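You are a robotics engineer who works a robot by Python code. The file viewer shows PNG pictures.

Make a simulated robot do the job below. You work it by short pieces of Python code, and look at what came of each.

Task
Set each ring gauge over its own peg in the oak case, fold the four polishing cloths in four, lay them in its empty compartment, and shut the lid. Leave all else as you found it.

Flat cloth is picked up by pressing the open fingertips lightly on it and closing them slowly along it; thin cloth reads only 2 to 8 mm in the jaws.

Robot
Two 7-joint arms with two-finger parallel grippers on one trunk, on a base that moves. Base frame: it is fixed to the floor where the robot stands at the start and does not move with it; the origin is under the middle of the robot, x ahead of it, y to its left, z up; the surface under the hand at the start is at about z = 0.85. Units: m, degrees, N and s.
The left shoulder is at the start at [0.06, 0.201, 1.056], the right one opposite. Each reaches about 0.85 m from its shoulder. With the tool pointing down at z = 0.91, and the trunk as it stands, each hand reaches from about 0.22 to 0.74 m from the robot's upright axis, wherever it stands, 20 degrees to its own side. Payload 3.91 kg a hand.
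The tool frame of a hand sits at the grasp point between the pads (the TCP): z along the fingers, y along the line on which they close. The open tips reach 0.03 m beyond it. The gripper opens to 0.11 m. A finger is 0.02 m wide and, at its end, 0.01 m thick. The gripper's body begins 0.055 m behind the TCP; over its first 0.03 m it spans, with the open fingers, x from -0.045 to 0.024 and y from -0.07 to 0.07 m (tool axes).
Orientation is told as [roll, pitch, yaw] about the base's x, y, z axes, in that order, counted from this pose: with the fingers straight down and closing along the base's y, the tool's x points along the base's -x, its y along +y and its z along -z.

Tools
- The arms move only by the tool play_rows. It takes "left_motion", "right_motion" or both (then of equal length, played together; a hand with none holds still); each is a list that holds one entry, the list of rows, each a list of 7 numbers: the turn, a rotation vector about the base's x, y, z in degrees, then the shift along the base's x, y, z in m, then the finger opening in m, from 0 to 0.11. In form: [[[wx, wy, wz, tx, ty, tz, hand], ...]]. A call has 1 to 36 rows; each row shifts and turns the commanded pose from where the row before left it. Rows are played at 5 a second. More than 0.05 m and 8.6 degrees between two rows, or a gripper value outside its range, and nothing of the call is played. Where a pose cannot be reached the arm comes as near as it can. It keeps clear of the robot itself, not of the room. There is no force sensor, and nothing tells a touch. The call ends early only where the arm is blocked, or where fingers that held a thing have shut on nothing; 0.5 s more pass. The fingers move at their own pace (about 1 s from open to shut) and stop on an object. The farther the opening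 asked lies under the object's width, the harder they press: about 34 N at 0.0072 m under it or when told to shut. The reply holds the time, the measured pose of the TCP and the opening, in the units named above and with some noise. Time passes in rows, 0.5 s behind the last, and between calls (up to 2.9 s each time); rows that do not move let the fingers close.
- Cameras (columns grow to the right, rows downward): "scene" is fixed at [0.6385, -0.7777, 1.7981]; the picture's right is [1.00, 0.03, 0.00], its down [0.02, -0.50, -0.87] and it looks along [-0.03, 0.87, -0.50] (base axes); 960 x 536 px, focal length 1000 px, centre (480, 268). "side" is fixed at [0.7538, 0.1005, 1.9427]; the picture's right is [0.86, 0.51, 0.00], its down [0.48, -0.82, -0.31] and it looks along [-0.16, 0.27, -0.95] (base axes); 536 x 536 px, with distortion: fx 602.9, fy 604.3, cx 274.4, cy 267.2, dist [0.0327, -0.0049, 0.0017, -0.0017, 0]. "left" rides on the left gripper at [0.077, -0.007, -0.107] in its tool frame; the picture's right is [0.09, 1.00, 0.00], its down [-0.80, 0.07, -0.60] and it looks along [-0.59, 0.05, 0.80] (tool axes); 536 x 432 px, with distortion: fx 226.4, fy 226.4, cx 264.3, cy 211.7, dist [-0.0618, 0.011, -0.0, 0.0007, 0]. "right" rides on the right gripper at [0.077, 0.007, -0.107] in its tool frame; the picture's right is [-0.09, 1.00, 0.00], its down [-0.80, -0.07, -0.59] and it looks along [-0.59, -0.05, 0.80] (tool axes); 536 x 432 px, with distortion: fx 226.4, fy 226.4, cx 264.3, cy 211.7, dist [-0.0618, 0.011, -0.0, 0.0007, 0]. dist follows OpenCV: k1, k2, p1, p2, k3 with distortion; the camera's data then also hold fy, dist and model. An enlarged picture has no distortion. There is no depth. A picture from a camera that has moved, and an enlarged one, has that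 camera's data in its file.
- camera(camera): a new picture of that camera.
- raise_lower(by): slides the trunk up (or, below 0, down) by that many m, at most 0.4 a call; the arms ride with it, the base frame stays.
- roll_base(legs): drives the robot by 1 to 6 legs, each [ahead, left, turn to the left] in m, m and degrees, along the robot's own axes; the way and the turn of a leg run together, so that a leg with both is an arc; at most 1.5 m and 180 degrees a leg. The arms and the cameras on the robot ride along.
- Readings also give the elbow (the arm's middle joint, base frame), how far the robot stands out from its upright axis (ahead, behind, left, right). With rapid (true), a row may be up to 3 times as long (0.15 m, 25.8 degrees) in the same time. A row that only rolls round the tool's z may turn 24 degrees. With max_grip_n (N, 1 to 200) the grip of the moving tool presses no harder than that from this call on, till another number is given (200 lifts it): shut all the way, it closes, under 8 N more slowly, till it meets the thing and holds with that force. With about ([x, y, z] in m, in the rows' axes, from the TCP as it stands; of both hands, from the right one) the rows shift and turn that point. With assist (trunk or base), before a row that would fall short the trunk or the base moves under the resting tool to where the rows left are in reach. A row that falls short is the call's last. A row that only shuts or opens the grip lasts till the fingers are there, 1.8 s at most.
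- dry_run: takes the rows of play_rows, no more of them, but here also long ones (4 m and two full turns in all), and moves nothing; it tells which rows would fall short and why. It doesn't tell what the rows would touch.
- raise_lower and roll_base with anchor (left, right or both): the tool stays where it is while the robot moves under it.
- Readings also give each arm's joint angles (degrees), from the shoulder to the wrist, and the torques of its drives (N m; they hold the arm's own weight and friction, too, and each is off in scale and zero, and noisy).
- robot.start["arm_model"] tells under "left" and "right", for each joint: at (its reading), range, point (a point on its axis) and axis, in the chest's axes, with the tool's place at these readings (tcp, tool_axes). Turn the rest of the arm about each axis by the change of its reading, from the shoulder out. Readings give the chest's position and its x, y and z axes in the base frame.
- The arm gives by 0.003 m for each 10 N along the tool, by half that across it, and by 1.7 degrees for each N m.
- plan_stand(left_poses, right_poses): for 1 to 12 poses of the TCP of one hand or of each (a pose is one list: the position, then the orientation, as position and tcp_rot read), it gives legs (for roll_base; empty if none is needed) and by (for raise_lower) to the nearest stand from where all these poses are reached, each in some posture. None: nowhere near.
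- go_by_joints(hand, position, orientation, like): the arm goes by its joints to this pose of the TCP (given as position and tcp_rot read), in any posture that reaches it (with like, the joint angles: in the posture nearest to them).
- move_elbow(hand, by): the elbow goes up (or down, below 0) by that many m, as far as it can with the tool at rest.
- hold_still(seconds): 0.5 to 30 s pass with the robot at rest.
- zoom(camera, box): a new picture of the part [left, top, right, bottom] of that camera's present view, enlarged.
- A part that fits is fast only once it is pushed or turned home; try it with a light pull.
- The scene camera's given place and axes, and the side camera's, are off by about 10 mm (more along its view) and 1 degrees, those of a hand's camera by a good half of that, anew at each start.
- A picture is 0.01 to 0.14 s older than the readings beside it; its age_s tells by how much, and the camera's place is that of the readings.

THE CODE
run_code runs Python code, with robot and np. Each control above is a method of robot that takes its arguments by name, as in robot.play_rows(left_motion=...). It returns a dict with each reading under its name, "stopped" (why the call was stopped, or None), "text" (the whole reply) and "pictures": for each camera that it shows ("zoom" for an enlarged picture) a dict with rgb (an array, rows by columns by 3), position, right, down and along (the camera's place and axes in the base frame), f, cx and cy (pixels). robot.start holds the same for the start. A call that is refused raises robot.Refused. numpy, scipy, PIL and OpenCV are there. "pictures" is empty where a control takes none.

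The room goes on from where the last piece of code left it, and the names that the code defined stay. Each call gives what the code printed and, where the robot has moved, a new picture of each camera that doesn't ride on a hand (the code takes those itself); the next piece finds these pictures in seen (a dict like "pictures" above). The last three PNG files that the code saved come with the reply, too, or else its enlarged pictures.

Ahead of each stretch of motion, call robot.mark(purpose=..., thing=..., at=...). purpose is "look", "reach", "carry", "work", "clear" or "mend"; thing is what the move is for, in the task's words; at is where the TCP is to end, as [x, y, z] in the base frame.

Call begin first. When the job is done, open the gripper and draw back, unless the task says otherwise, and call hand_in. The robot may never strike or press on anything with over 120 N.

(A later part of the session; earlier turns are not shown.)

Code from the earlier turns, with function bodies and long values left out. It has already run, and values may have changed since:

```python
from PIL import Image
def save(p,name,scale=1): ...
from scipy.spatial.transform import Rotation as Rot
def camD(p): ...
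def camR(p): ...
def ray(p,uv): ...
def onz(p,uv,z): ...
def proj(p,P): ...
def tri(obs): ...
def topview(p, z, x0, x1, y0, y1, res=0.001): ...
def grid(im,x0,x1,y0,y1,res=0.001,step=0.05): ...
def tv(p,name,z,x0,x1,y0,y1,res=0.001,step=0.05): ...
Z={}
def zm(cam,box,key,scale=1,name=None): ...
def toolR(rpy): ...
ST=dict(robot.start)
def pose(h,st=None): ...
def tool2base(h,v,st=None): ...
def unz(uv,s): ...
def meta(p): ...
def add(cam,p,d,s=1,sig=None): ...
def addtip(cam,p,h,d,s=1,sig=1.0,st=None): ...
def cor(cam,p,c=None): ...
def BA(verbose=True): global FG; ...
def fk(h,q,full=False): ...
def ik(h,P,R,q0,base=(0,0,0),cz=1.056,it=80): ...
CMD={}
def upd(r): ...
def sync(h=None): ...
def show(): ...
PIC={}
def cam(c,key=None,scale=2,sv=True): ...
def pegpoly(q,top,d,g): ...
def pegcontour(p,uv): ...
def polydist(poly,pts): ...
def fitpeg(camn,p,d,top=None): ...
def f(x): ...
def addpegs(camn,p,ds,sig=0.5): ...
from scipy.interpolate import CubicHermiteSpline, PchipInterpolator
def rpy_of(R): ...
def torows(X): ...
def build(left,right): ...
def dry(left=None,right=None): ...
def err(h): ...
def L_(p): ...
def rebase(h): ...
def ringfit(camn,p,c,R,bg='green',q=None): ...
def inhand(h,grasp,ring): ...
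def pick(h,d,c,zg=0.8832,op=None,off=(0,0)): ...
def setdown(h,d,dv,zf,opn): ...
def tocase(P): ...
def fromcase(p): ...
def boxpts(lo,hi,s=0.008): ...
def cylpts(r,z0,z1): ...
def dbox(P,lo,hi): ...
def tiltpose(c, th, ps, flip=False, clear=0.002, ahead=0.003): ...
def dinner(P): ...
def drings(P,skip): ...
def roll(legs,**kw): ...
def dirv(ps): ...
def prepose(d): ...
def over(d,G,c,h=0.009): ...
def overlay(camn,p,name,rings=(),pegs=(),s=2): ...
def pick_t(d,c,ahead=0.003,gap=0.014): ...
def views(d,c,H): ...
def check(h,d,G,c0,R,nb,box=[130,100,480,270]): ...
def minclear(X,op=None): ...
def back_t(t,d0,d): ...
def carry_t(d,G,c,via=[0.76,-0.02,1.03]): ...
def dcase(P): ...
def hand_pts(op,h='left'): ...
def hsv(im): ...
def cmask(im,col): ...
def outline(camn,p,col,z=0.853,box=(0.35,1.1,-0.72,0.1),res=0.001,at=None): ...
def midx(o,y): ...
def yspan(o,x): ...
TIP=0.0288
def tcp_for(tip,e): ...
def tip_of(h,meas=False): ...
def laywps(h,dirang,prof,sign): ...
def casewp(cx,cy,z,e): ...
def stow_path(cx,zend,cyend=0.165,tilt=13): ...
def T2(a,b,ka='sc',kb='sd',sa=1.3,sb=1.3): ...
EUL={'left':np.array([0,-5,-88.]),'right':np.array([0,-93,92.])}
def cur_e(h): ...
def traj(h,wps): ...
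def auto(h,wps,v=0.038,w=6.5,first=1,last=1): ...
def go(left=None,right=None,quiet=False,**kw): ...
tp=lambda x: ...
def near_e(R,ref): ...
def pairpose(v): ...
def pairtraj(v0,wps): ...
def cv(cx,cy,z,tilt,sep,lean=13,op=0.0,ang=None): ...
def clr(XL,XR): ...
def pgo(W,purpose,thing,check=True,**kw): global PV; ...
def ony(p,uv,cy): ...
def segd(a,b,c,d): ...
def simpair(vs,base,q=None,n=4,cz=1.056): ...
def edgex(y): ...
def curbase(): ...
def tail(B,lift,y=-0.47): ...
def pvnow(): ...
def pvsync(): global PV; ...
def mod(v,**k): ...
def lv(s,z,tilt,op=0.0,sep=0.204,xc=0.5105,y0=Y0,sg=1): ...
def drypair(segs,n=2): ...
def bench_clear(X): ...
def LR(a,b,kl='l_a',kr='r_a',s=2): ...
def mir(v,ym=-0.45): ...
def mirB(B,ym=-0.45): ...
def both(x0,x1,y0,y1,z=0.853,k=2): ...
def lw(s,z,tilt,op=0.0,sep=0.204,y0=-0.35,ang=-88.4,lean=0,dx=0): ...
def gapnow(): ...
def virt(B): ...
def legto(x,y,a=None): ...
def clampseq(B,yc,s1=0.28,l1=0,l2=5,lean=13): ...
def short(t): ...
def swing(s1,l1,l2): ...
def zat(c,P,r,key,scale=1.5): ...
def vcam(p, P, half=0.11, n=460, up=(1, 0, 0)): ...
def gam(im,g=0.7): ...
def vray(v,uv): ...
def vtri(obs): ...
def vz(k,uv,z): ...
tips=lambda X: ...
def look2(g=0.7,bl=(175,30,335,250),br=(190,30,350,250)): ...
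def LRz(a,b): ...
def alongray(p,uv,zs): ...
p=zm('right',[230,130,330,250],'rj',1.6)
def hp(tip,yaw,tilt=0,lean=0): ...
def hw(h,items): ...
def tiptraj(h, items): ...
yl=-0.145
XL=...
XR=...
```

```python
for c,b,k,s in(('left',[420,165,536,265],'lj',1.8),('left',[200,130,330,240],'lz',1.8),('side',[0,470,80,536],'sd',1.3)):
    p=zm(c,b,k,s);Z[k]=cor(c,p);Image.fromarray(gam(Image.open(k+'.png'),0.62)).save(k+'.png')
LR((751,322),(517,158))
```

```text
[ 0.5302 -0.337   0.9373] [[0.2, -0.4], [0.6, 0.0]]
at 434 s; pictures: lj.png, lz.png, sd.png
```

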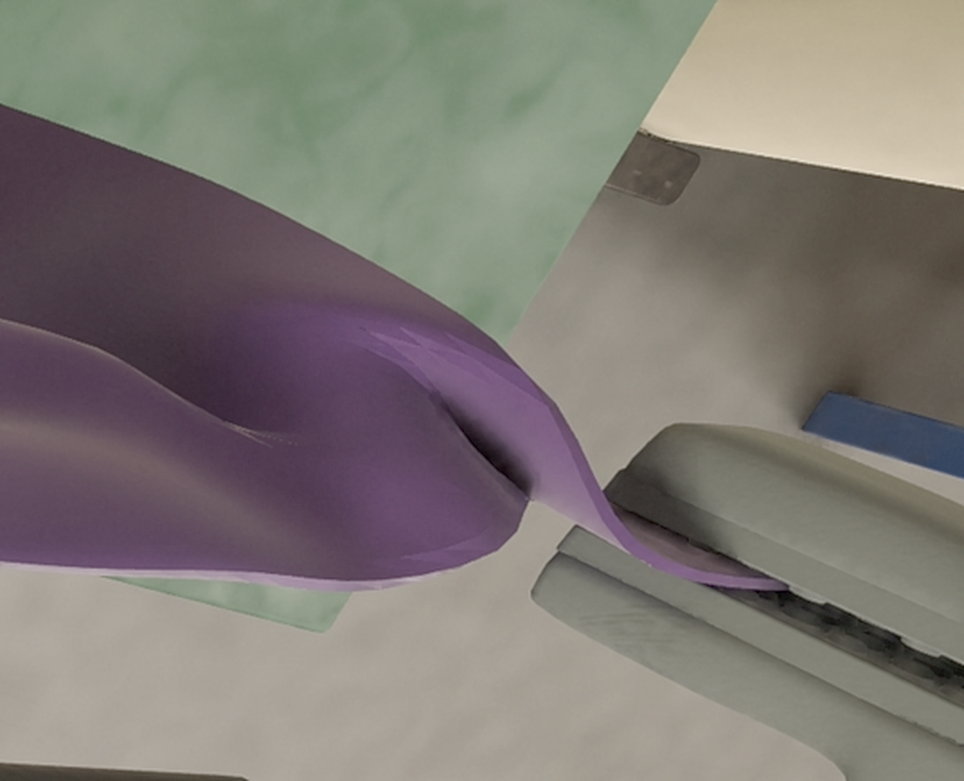

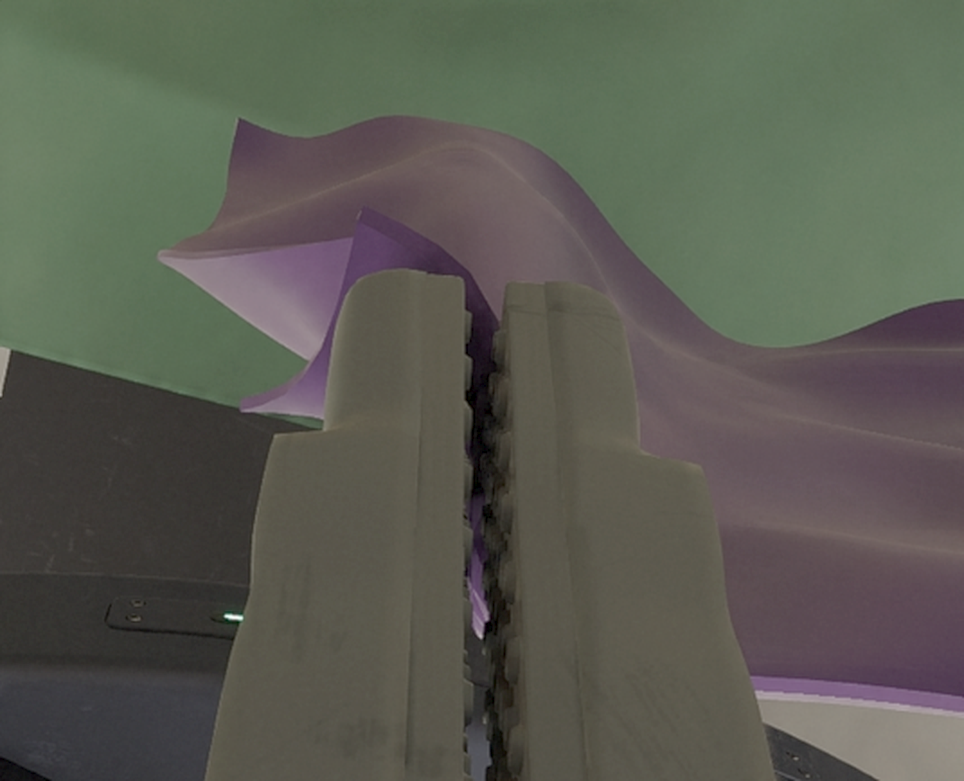

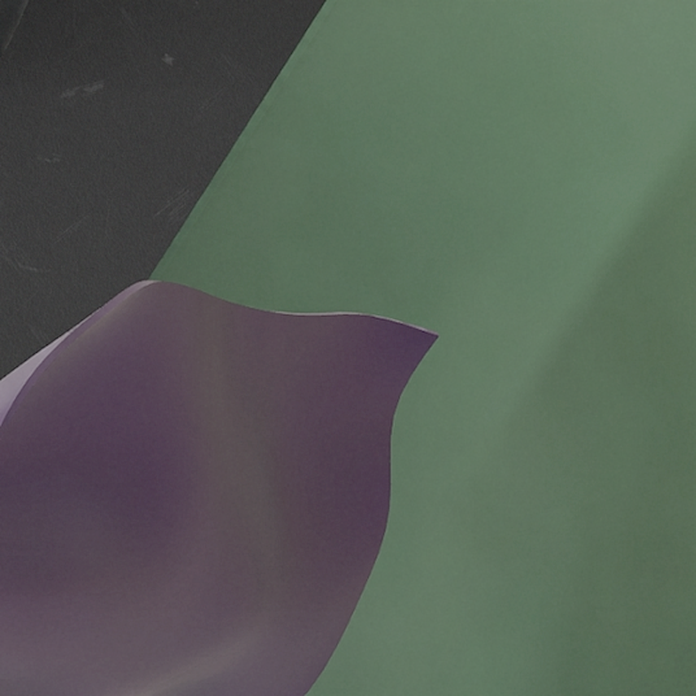

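```python
XL=tiptraj('left',[(15,[0.66,yl,1.135],-160,12,0,None)])
XR=tiptraj('right',[(15,[0.675,yl-0.207,1.135],3,8,0,None)])
print(np.round(np.linalg.norm(tips(XL)-tips(XR),axis=1),3),np.linalg.norm(np.array(torows(XR))[:,:3],axis=1).max());dry(XL,XR)
robot.mark(purpose='work',thing='purple polishing cloth',at=L_(XR[-1,:3]))
go(XL,XR)
for c in('left','right'):
    cam(c,c[0]+'_a');Image.fromarray(gam(Image.open(c[0]+'_a.png'),0.7)).save(c[0]+'_a.png')
zat('left',tip_of('right')+[0,0.03,-0.01],58,'lj',1.8);Image.fromarray(gam(Image.open('lj.png'),0.62)).save('lj.png')
```

```text
[0.206 0.206 0.206 0.206 0.206 0.206 0.207 0.207 0.207 0.207 0.207 0.207 0.207 0.207 0.208 0.208] 8.925543380315048
Traceback (most recent call last):
  File "code153", line 3, in <module>
    print(np.round(np.linalg.norm(tips(XL)-tips(XR),axis=1),3),np.linalg.norm(np.array(torows(XR))[:,:3],axis=1).max());dry(XL,XR)
                                                                                                                        ~~~^^^^^^^
  File "code15", line 35, in dry
    X,rows=build(left,right)
           ~~~~~^^^^^^^^^^^^
  File "code15", line 32, in build
    assert ms<=0.05 and mr<=8.6,(h,ms,mr)
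           ^^^^^^^^^^^^^^^^^^^^
AssertionError: ('right', np.float64(0.017143981473421794), np.float64(8.925543380315048))
at 434 s; pictures: none, as the robot has not moved
```

```python
XL=tiptraj('left',[(17,[0.66,yl,1.135],-160,12,0,None)])
XR=tiptraj('right',[(17,[0.675,yl-0.207,1.135],3,8,0,None)])
dry(XL,XR)
robot.mark(purpose='work',thing='purple polishing cloth',at=L_(XR[-1,:3]))
go(XL,XR)
for c in('left','right'):
    cam(c,c[0]+'_a');Image.fromarray(gam(Image.open(c[0]+'_a.png'),0.7)).save(c[0]+'_a.png')
zat('left',tip_of('right')+[0,0.03,-0.01],58,'lj',1.8);Image.fromarray(gam(Image.open('lj.png'),0.62)).save('lj.png')
```

```text
every row is in reach
left at [0.6545, -0.1473, 1.1629] [4.7, 11.4, -159.4] open 0.0023 err mm [ 0.5 -2.3 -0.3] q [-55.5, 28.3, -37.6, 77.3, -5.7, 74.9, -140.4]
right at [0.6703, -0.3489, 1.1635] [-0.5, -7.9, 3.1] open 0.003 err mm [-0.7  3.1 -0. ] q [-25.8, 23.1, -4.6, 74.8, -20.2, 82.5, 21.5]
at 438 s; pictures: scene, side, l_a.png, r_a.png, lj.png
```

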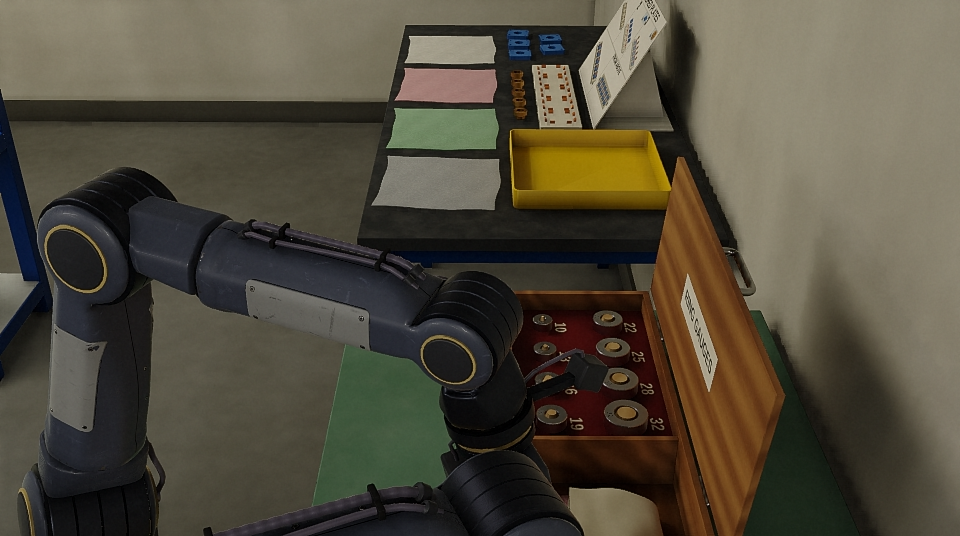

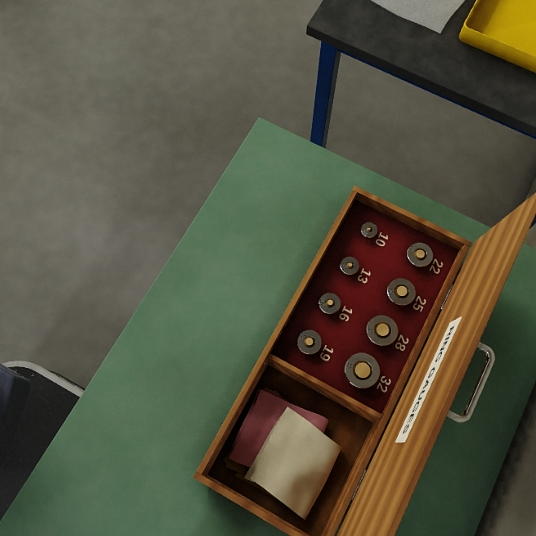

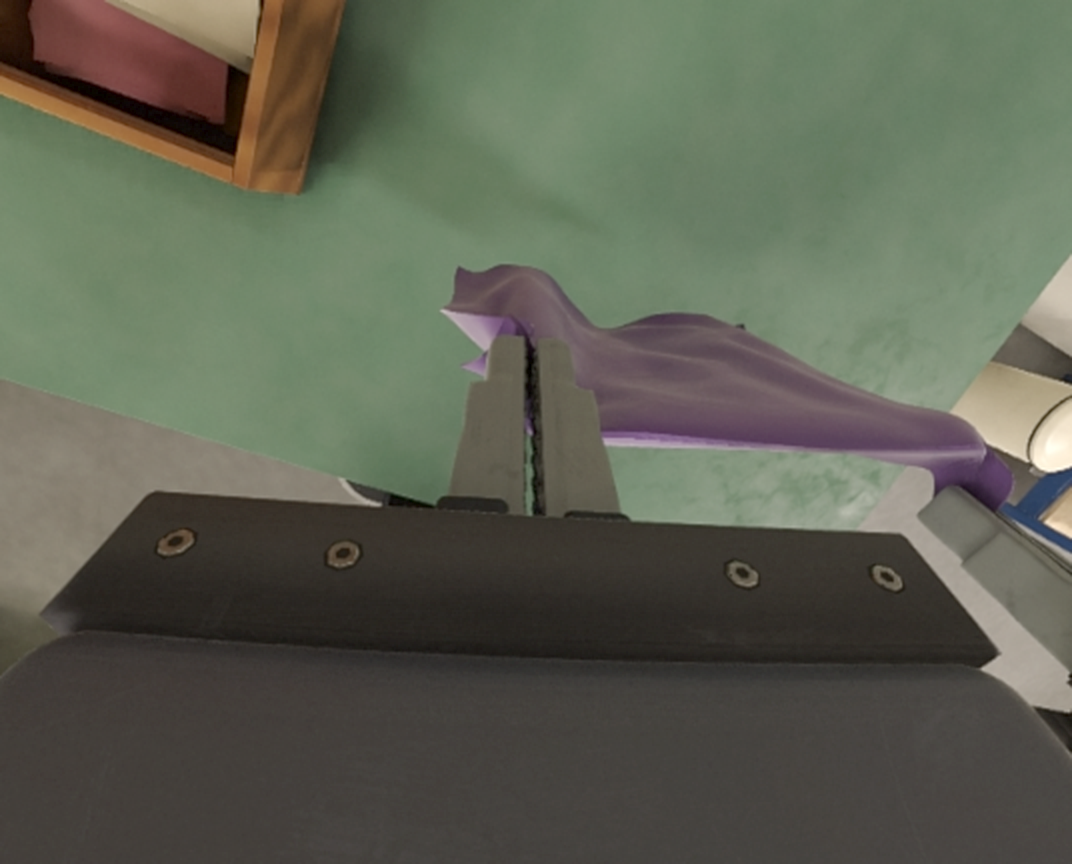

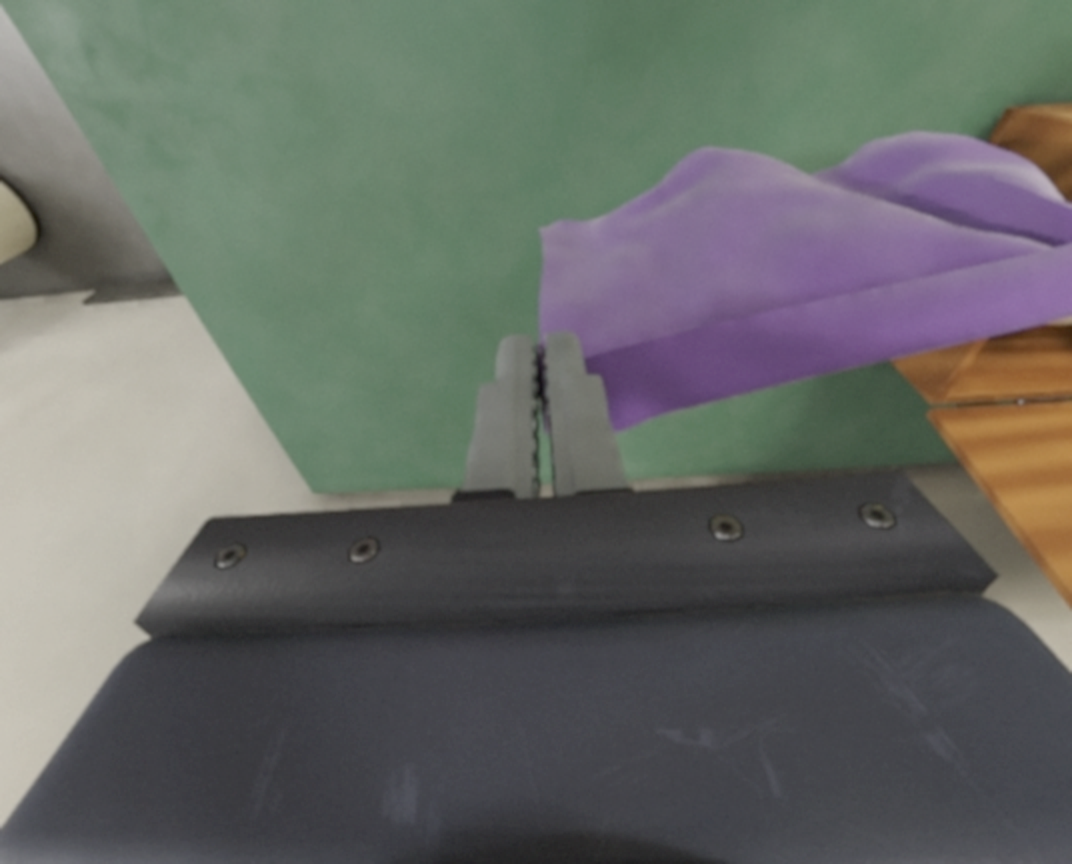

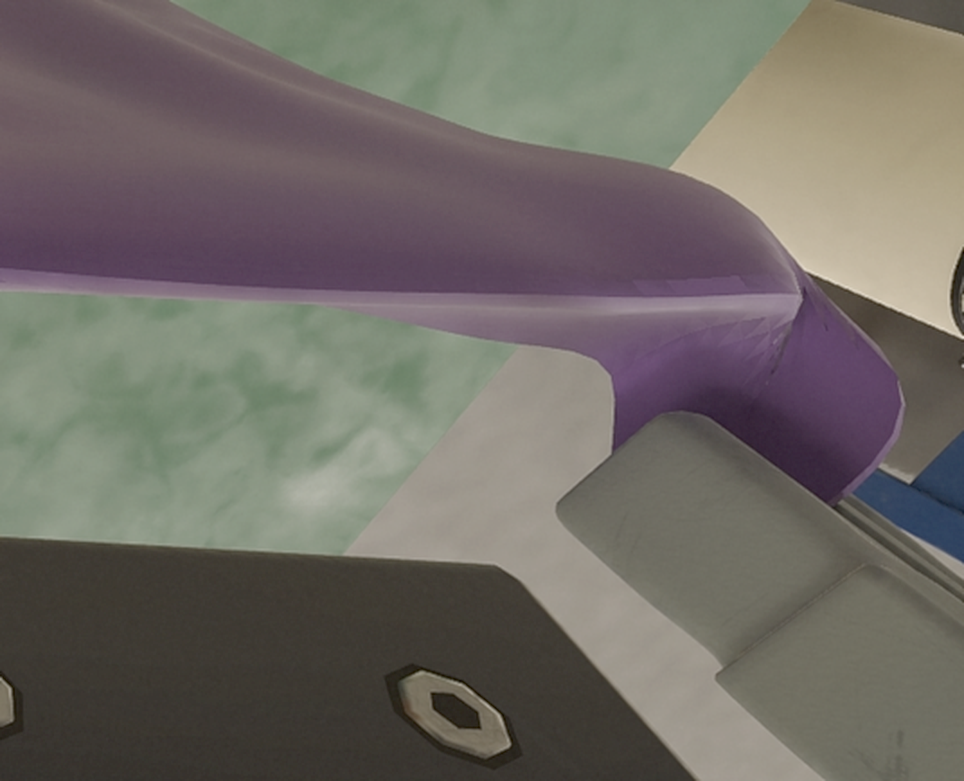

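```python
XL=tiptraj('left',[(3,[0.68,yl-0.005,1.137],-152,12,1,None),(15,[0.80,yl,1.135],-90,14,12,None)])
XR=tiptraj('right',[(3,[0.692,yl-0.205,1.137],-7,8,0,None),(15,[0.806,yl-0.212,1.135],-78,14,0,None)])
print(np.round(np.linalg.norm(tips(XL)-tips(XR),axis=1),3),[np.linalg.norm(np.array(torows(X))[:,:3],axis=1).max() for X in(XL,XR)]);dry(XL,XR)
robot.mark(purpose='work',thing='purple polishing cloth',at=L_(XR[-1,:3]))
go(XL,XR)
for c in('left','right'):
    cam(c,c[0]+'_a');Image.fromarray(gam(Image.open(c[0]+'_a.png'),0.7)).save(c[0]+'_a.png')
```

```text
[0.208 0.205 0.202 0.2   0.201 0.201 0.202 0.203 0.205 0.206 0.208 0.209 0.21  0.211 0.212 0.212] [np.float64(7.129228881156185), np.float64(8.019237624234915)]
every row is in reach
left at [0.7931, -0.1439, 1.1621] [14.5, -12.2, -93.2] open 0.0019 err mm [-0.1 -4.9 -0.2] q [-34.9, 48.6, -41.5, 43.4, 21.7, 82.8, -87.9]
right at [0.7985, -0.3515, 1.1624] [13.7, -2.3, -77.7] open 0.0019 err mm [-0.5  5.5 -0.5] q [-24.9, 43.0, -18.8, 44.8, -9.3, 83.7, 89.0]
at 443 s; pictures: scene, side, l_a.png, r_a.png
```

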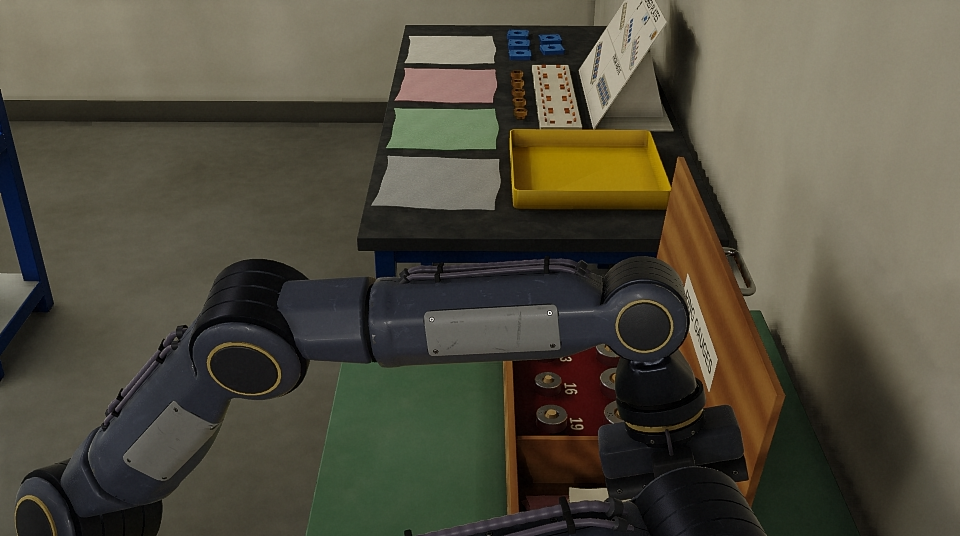

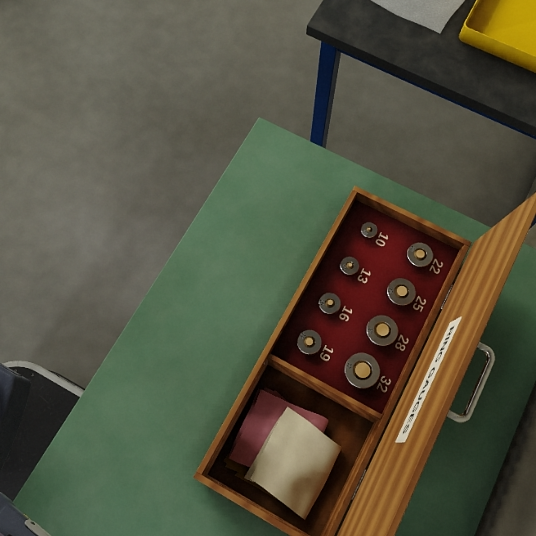

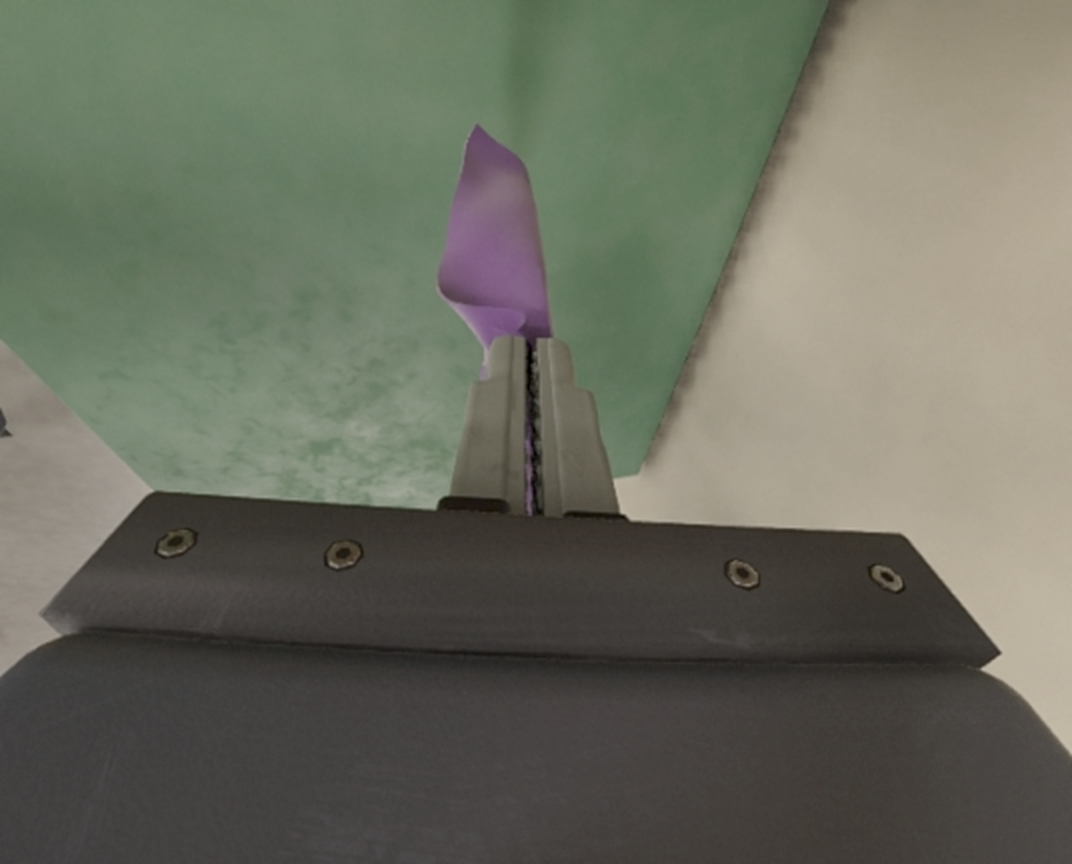

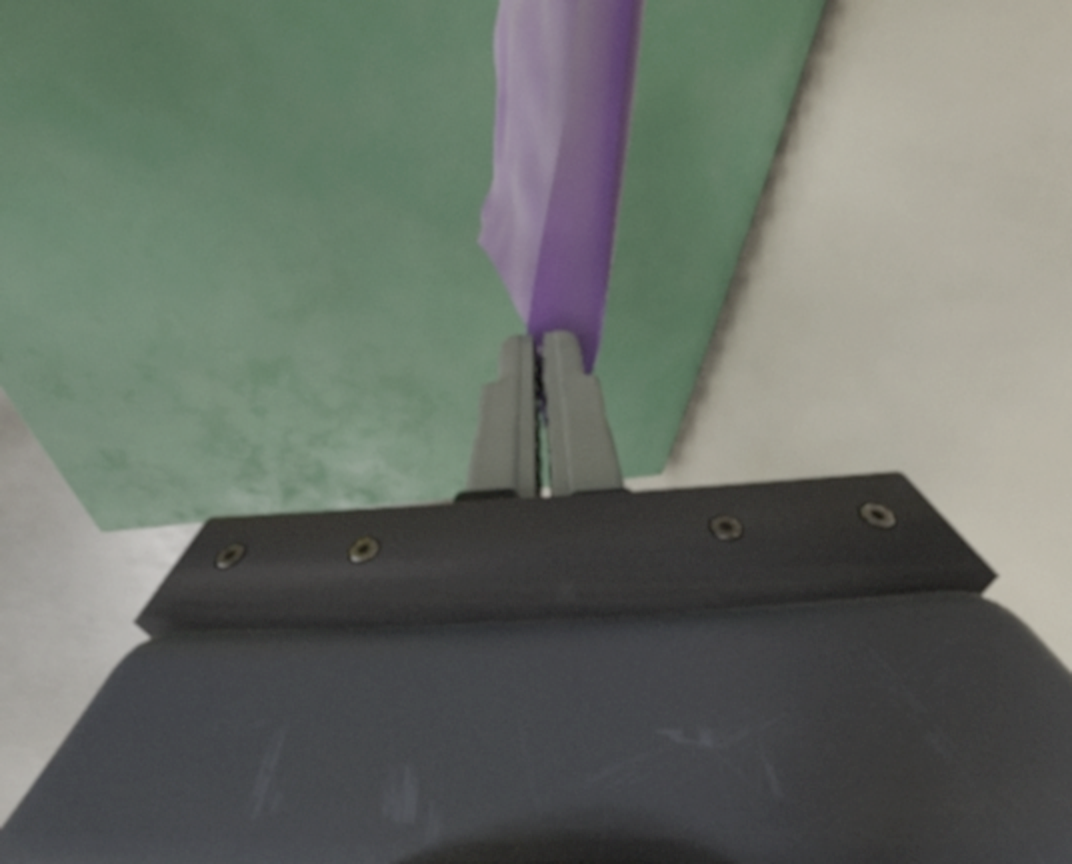

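```python
R=CMD['right'][1];zt=R[:,2];angs=[0,-12,-22,-23,-23,-23,-23,-23,-15,-6]
tl=tip_of('left');dy=np.diff(np.r_[0,-0.010,-0.015,-0.015,-0.013,-0.010,-0.006,-0.002,0.003,0.007,0.009])
rr=[L_(np.r_[zt*a,0,0,0,0.0]) for a in angs];rl=[[0,0,0,0,float(d),0,0.0] for d in dy]
print(robot.dry_run(left_motion=[rl],right_motion=[rr])['text'])
robot.mark(purpose='mend',thing='purple polishing cloth',at=L_(CMD['right'][0]))
r=upd(robot.play_rows(left_motion=[rl],right_motion=[rr]));print(r['stopped'])
CMD['right'][1]=Rot.from_rotvec(zt*np.radians(sum(angs))).as_matrix()@R;EUL['right']=np.array(rpy_of(CMD['right'][1]))
CMD['left'][0]=CMD['left'][0]+[0,dy.sum(),0]
show();print(cur_e('right'),[np.round(1000*(np.array(ST[h+'_position'])-CMD[h][0]),1) for h in('left','right')],np.linalg.norm(tip_of('left')-tip_of('right')))
look2(bl=(160,30,320,250),br=(210,30,370,250))
```

```text
every row is in reach
None
left [0.7938, -0.1301, 1.1626] [14.3, -11.6, -93.0] 0.0019 q [-33.7, 48.0, -41.1, 43.3, 20.7, 83.3, -88.8] tq [-6.09, -14.93, -0.98, -6.16, 0.18, -0.32, 0.03]
right [0.7987, -0.3567, 1.1623] [-14.0, 0.4, 92.1] 0.0019 q [-14.1, 41.9, 7.4, 45.2, -28.6, 86.0, -73.4] tq [-6.51, -15.77, 1.6, -6.08, -0.13, -0.18, -0.04]
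base [0.1699, -0.226, 1.5] chest [0.1712, -0.2287, 1.0564] t 445.2 stopped None
[-13.9918   0.4838  91.9406] [array([ 0.6, -0.1,  0.3]), array([-0.3,  0.3, -0.6])] 0.2210814329607984
at 447 s; pictures: scene, side, lz.png, rz.png
```

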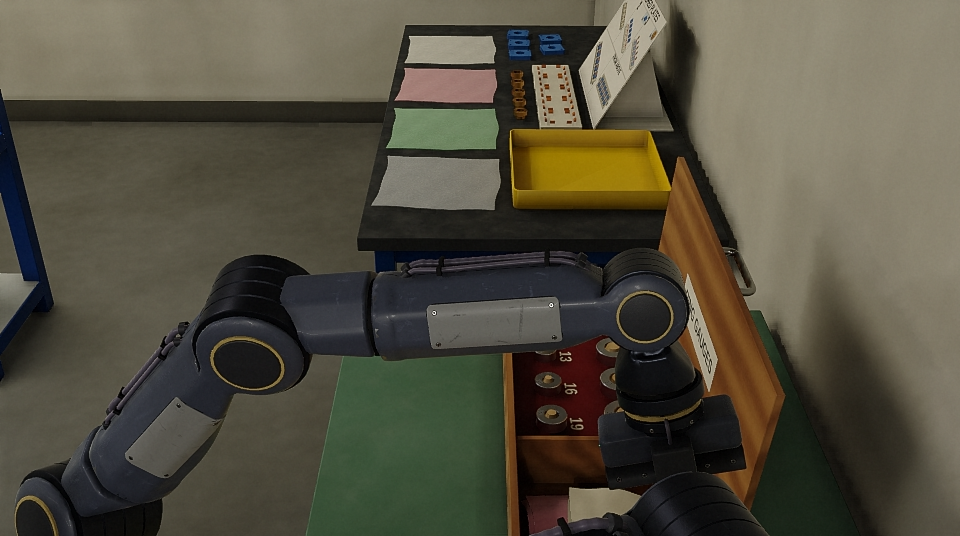

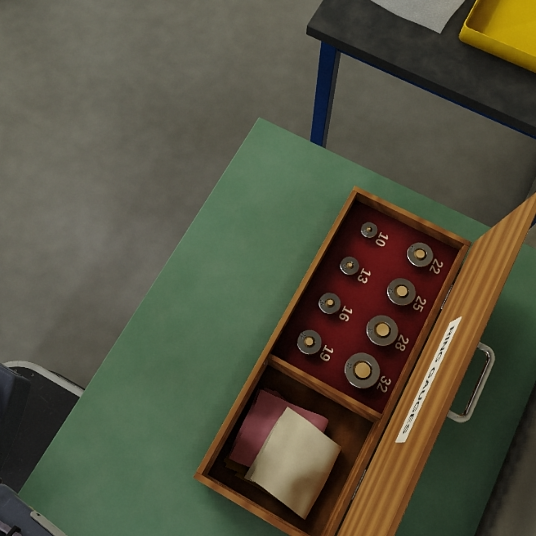

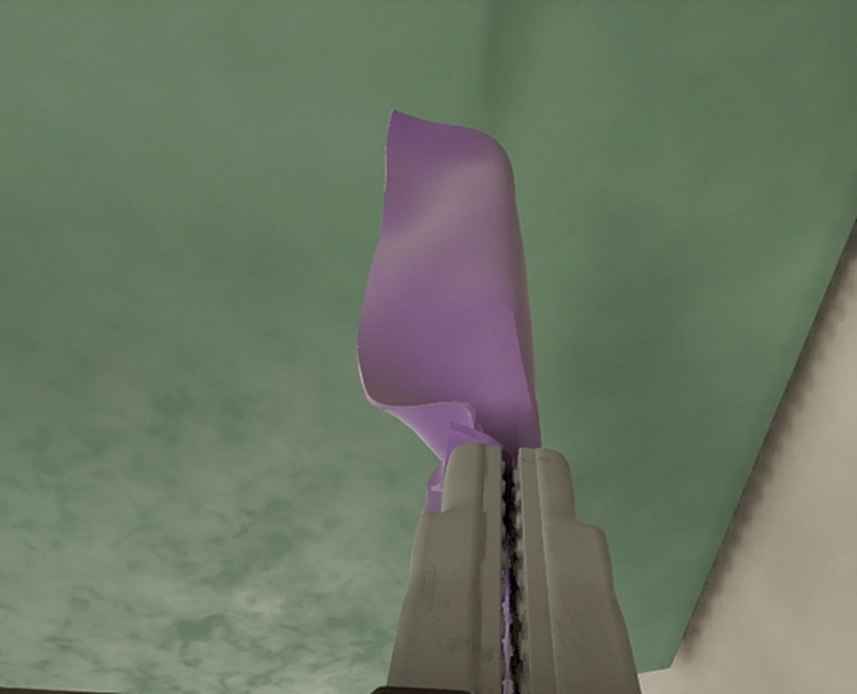

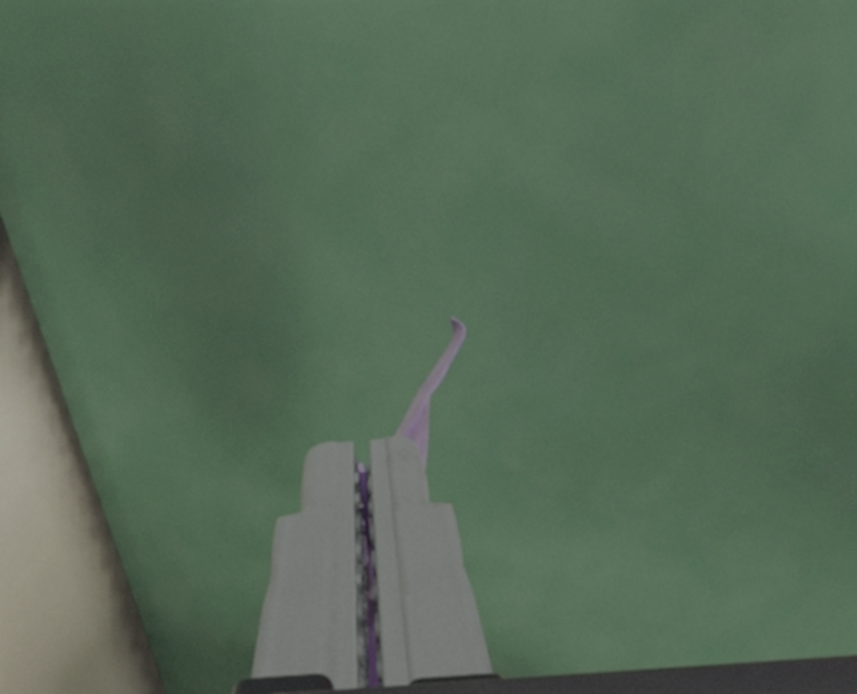

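```python
x0=0.80;yL=-0.136
prof=[(4,0.004,1.088,-0.003,-118,0.218),(8,0.04,1.04,-0.03,-128,0.215),(13,0.11,0.97,-0.05,-120,0.217),(18,0.18,0.91,-0.055,-105,0.221),(22,0.232,0.877,-0.055,-92,0.223),(25,0.258,0.868,-0.055,-88.5,0.223)]
XL=tiptraj('left',[(n,[x0-s,yL+dy,z],yw,12,6,None) for n,s,z,dy,yw,sep in prof])
XR=tiptraj('right',[(n,[x0-s+0.006,yL+dy-sep,z],91.5,12,6,None) for n,s,z,dy,yw,sep in prof])
print([np.linalg.norm(np.array(torows(X))[:,:3],axis=1).max() for X in(XL,XR)])
```

```text
[np.float64(8.688712604169446), np.float64(2.154658060835977)]
at 447 s; pictures: none, as the robot has not moved
```

```python
prof[0]=(4,0.004,1.088,-0.003,-115,0.218)
XL=tiptraj('left',[(n,[x0-s,yL+dy,z],yw,12,6,None) for n,s,z,dy,yw,sep in prof])
XR=tiptraj('right',[(n,[x0-s+0.006,yL+dy-sep,z],91.5,12,6,None) for n,s,z,dy,yw,sep in prof])
dry(XL,XR);print(bench_clear(XL).min(),bench_clear(XR).min())
robot.mark(purpose='work',thing='purple polishing cloth',at=L_(XL[-1,:3]))
go(XL,XR)
for c in('left','right'):
    cam(c,c[0]+'_a');Image.fromarray(gam(Image.open(c[0]+'_a.png'),0.7)).save(c[0]+'_a.png')
```

```text
every row is in reach
14 14
left at [0.536, -0.1883, 0.896] [12.3, -5.9, -89.9] open 0.0019 err mm [ 0.  -0.3  0. ] q [-64.3, 43.4, -41.5, 124.1, 28.2, 19.4, -87.3]
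right at [0.5425, -0.4165, 0.8951] [-12.2, -5.6, 92.5] open 0.0019 err mm [ 0.4  0.5 -0.9] q [-2.6, 20.3, -3.6, 131.7, -40.2, 19.8, -55.9]
at 458 s; pictures: scene, side, l_a.png, r_a.png
```

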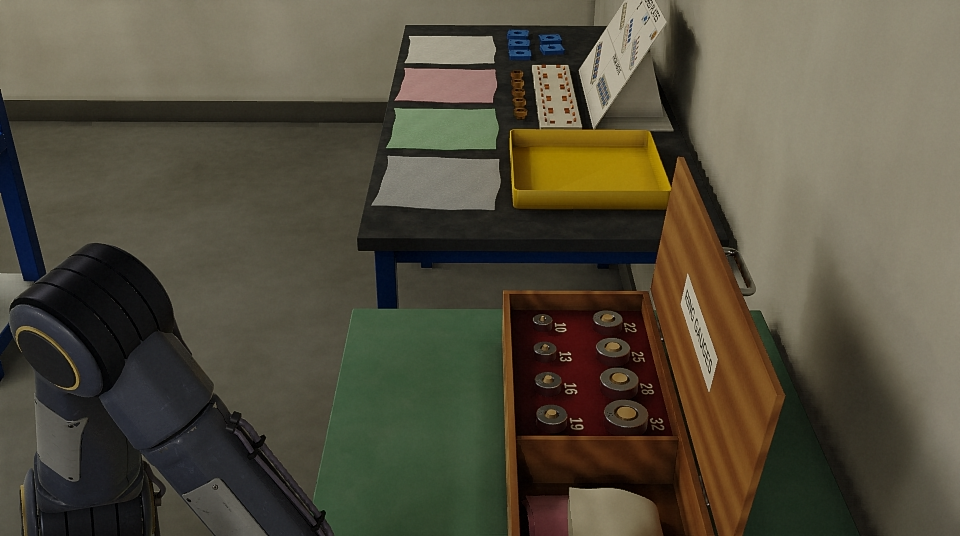

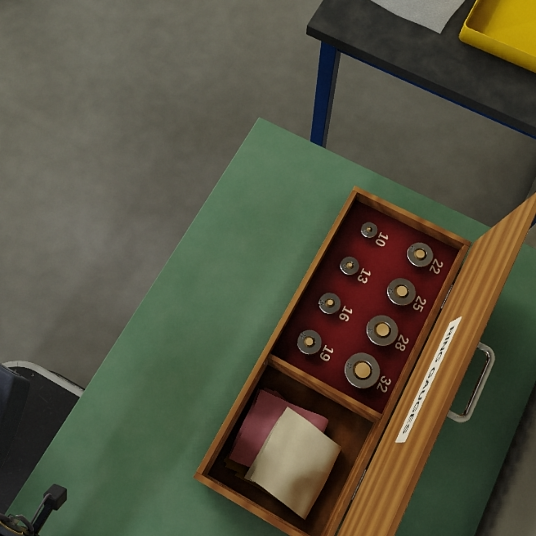

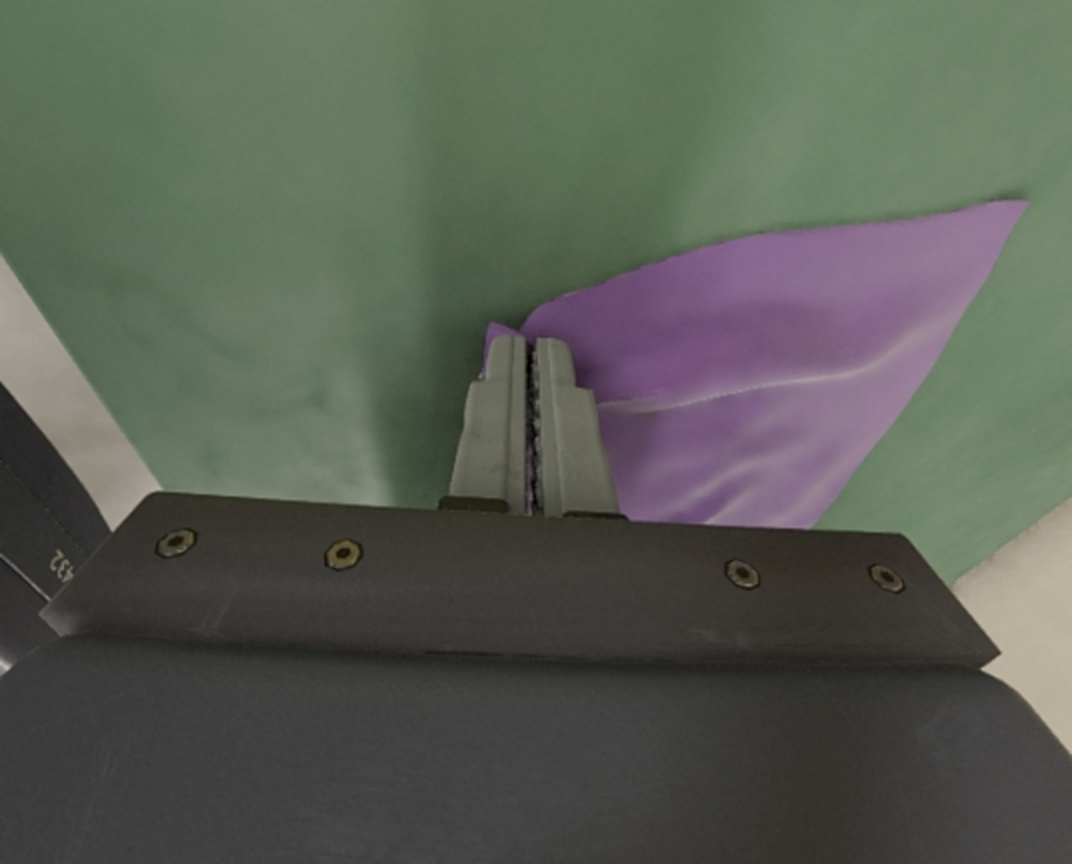

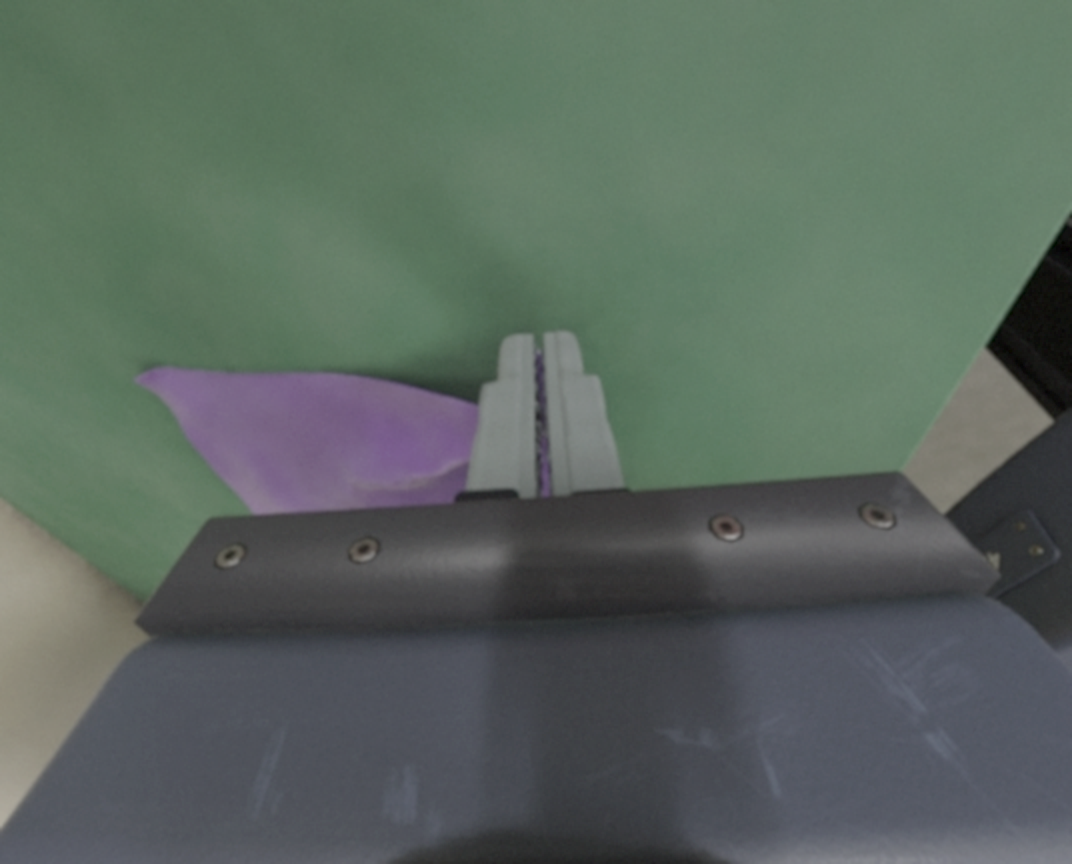

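```python
pl=cor('left',PIC['l_a']);pr=cor('right',PIC['r_a'])
print('L',[np.round(onz(pl,unz(uv,2),0.854),3).tolist() for uv in[(1029,202),(750,236),(640,268),(550,301),(930,370),(812,526)]])
print('R',[np.round(onz(pr,unz(uv,2),0.854),3).tolist() for uv in[(134,378),(165,367),(330,372),(420,387),(478,405),(250,512)]])
print(tip_of('left'),tip_of('right'))
```

```text
L [[0.733, -0.129, 0.854], [0.615, -0.149, 0.854], [0.579, -0.161, 0.854], [0.55, -0.174, 0.854], [0.753, -0.207, 0.854], [0.765, -0.341, 0.854]]
R [[0.771, -0.38, 0.854], [0.743, -0.388, 0.854], [0.646, -0.392, 0.854], [0.605, -0.387, 0.854], [0.58, -0.379, 0.854], [0.763, -0.266, 0.854]]
[ 0.542 -0.191  0.868] [ 0.548 -0.414  0.868]
at 458 s; pictures: none, as the robot has not moved
```

```python
XL=tiptraj('left',[(4,[0.513,-0.190,0.872],-82,10,4,None),(7,[0.519,-0.190,0.859],-80,6,2,None)])
XR=tiptraj('right',[(4,[0.520,-0.413,0.868],95,10,4,None),(7,[0.522,-0.413,0.859],95,10,4,None)])
dry(XL,XR);print(bench_clear(XL).min(),bench_clear(XR).min())
robot.mark(purpose='work',thing='purple polishing cloth',at=L_(XL[-1,:3]))
go(XL,XR)
XL=tiptraj('left',[(3,[0.512,-0.190,0.863],-80,6,2,0.03),(6,[0.508,-0.188,0.90],-80,6,2,0.035),(12,[0.60,-0.17,0.985],-80,0,0,0.05)])
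XR=tiptraj('right',[(3,[0.514,-0.413,0.864],95,10,4,0.03),(6,[0.508,-0.413,0.90],95,10,4,0.035),(12,[0.635,-0.37,0.985],100,0,0,0.05)])
dry(XL,XR);print(bench_clear(XL).min(),bench_clear(XR).min())
robot.mark(purpose='clear',thing='purple polishing cloth',at=L_(XL[-1,:3]))
go(XL,XR)
both(0.45,0.82,-0.47,-0.08)
for k in('l_a','r_a'): save(PIC[k],k+'.png',2);Image.fromarray(gam(Image.open(k+'.png'),0.7)).save(k+'.png')
```

```text
every row is in reach
7 6
left at [0.5159, -0.1888, 0.8878] [6.3, -2.9, -80.5] open 0.0019 err mm [0.1 0.2 0.2] q [-69.7, 48.3, -46.2, 122.7, 31.1, 27.7, -78.2]
right at [0.5174, -0.4147, 0.8868] [-10.1, -3.0, 95.7] open 0.0019 err mm [ 0.2  0.3 -0.5] q [-6.5, 20.4, -6.1, 135.2, -45.5, 20.1, -52.1]
every row is in reach
7 6
left at [0.5997, -0.169, 1.0139] [0.0, 0.0, -80.1] open 0.0502 err mm [-0.3  1.   0.1] q [-67.2, 44.7, -58.4, 96.5, 19.7, 63.8, -75.7]
right at [0.635, -0.3692, 1.0136] [-0.1, -0.2, 99.8] open 0.0505 err mm [ 0.   0.8 -0.2] q [-9.2, 26.2, 6.4, 96.2, -24.3, 65.2, -71.2]
at 463 s; pictures: scene, side, both.png, l_a.png, r_a.png
```

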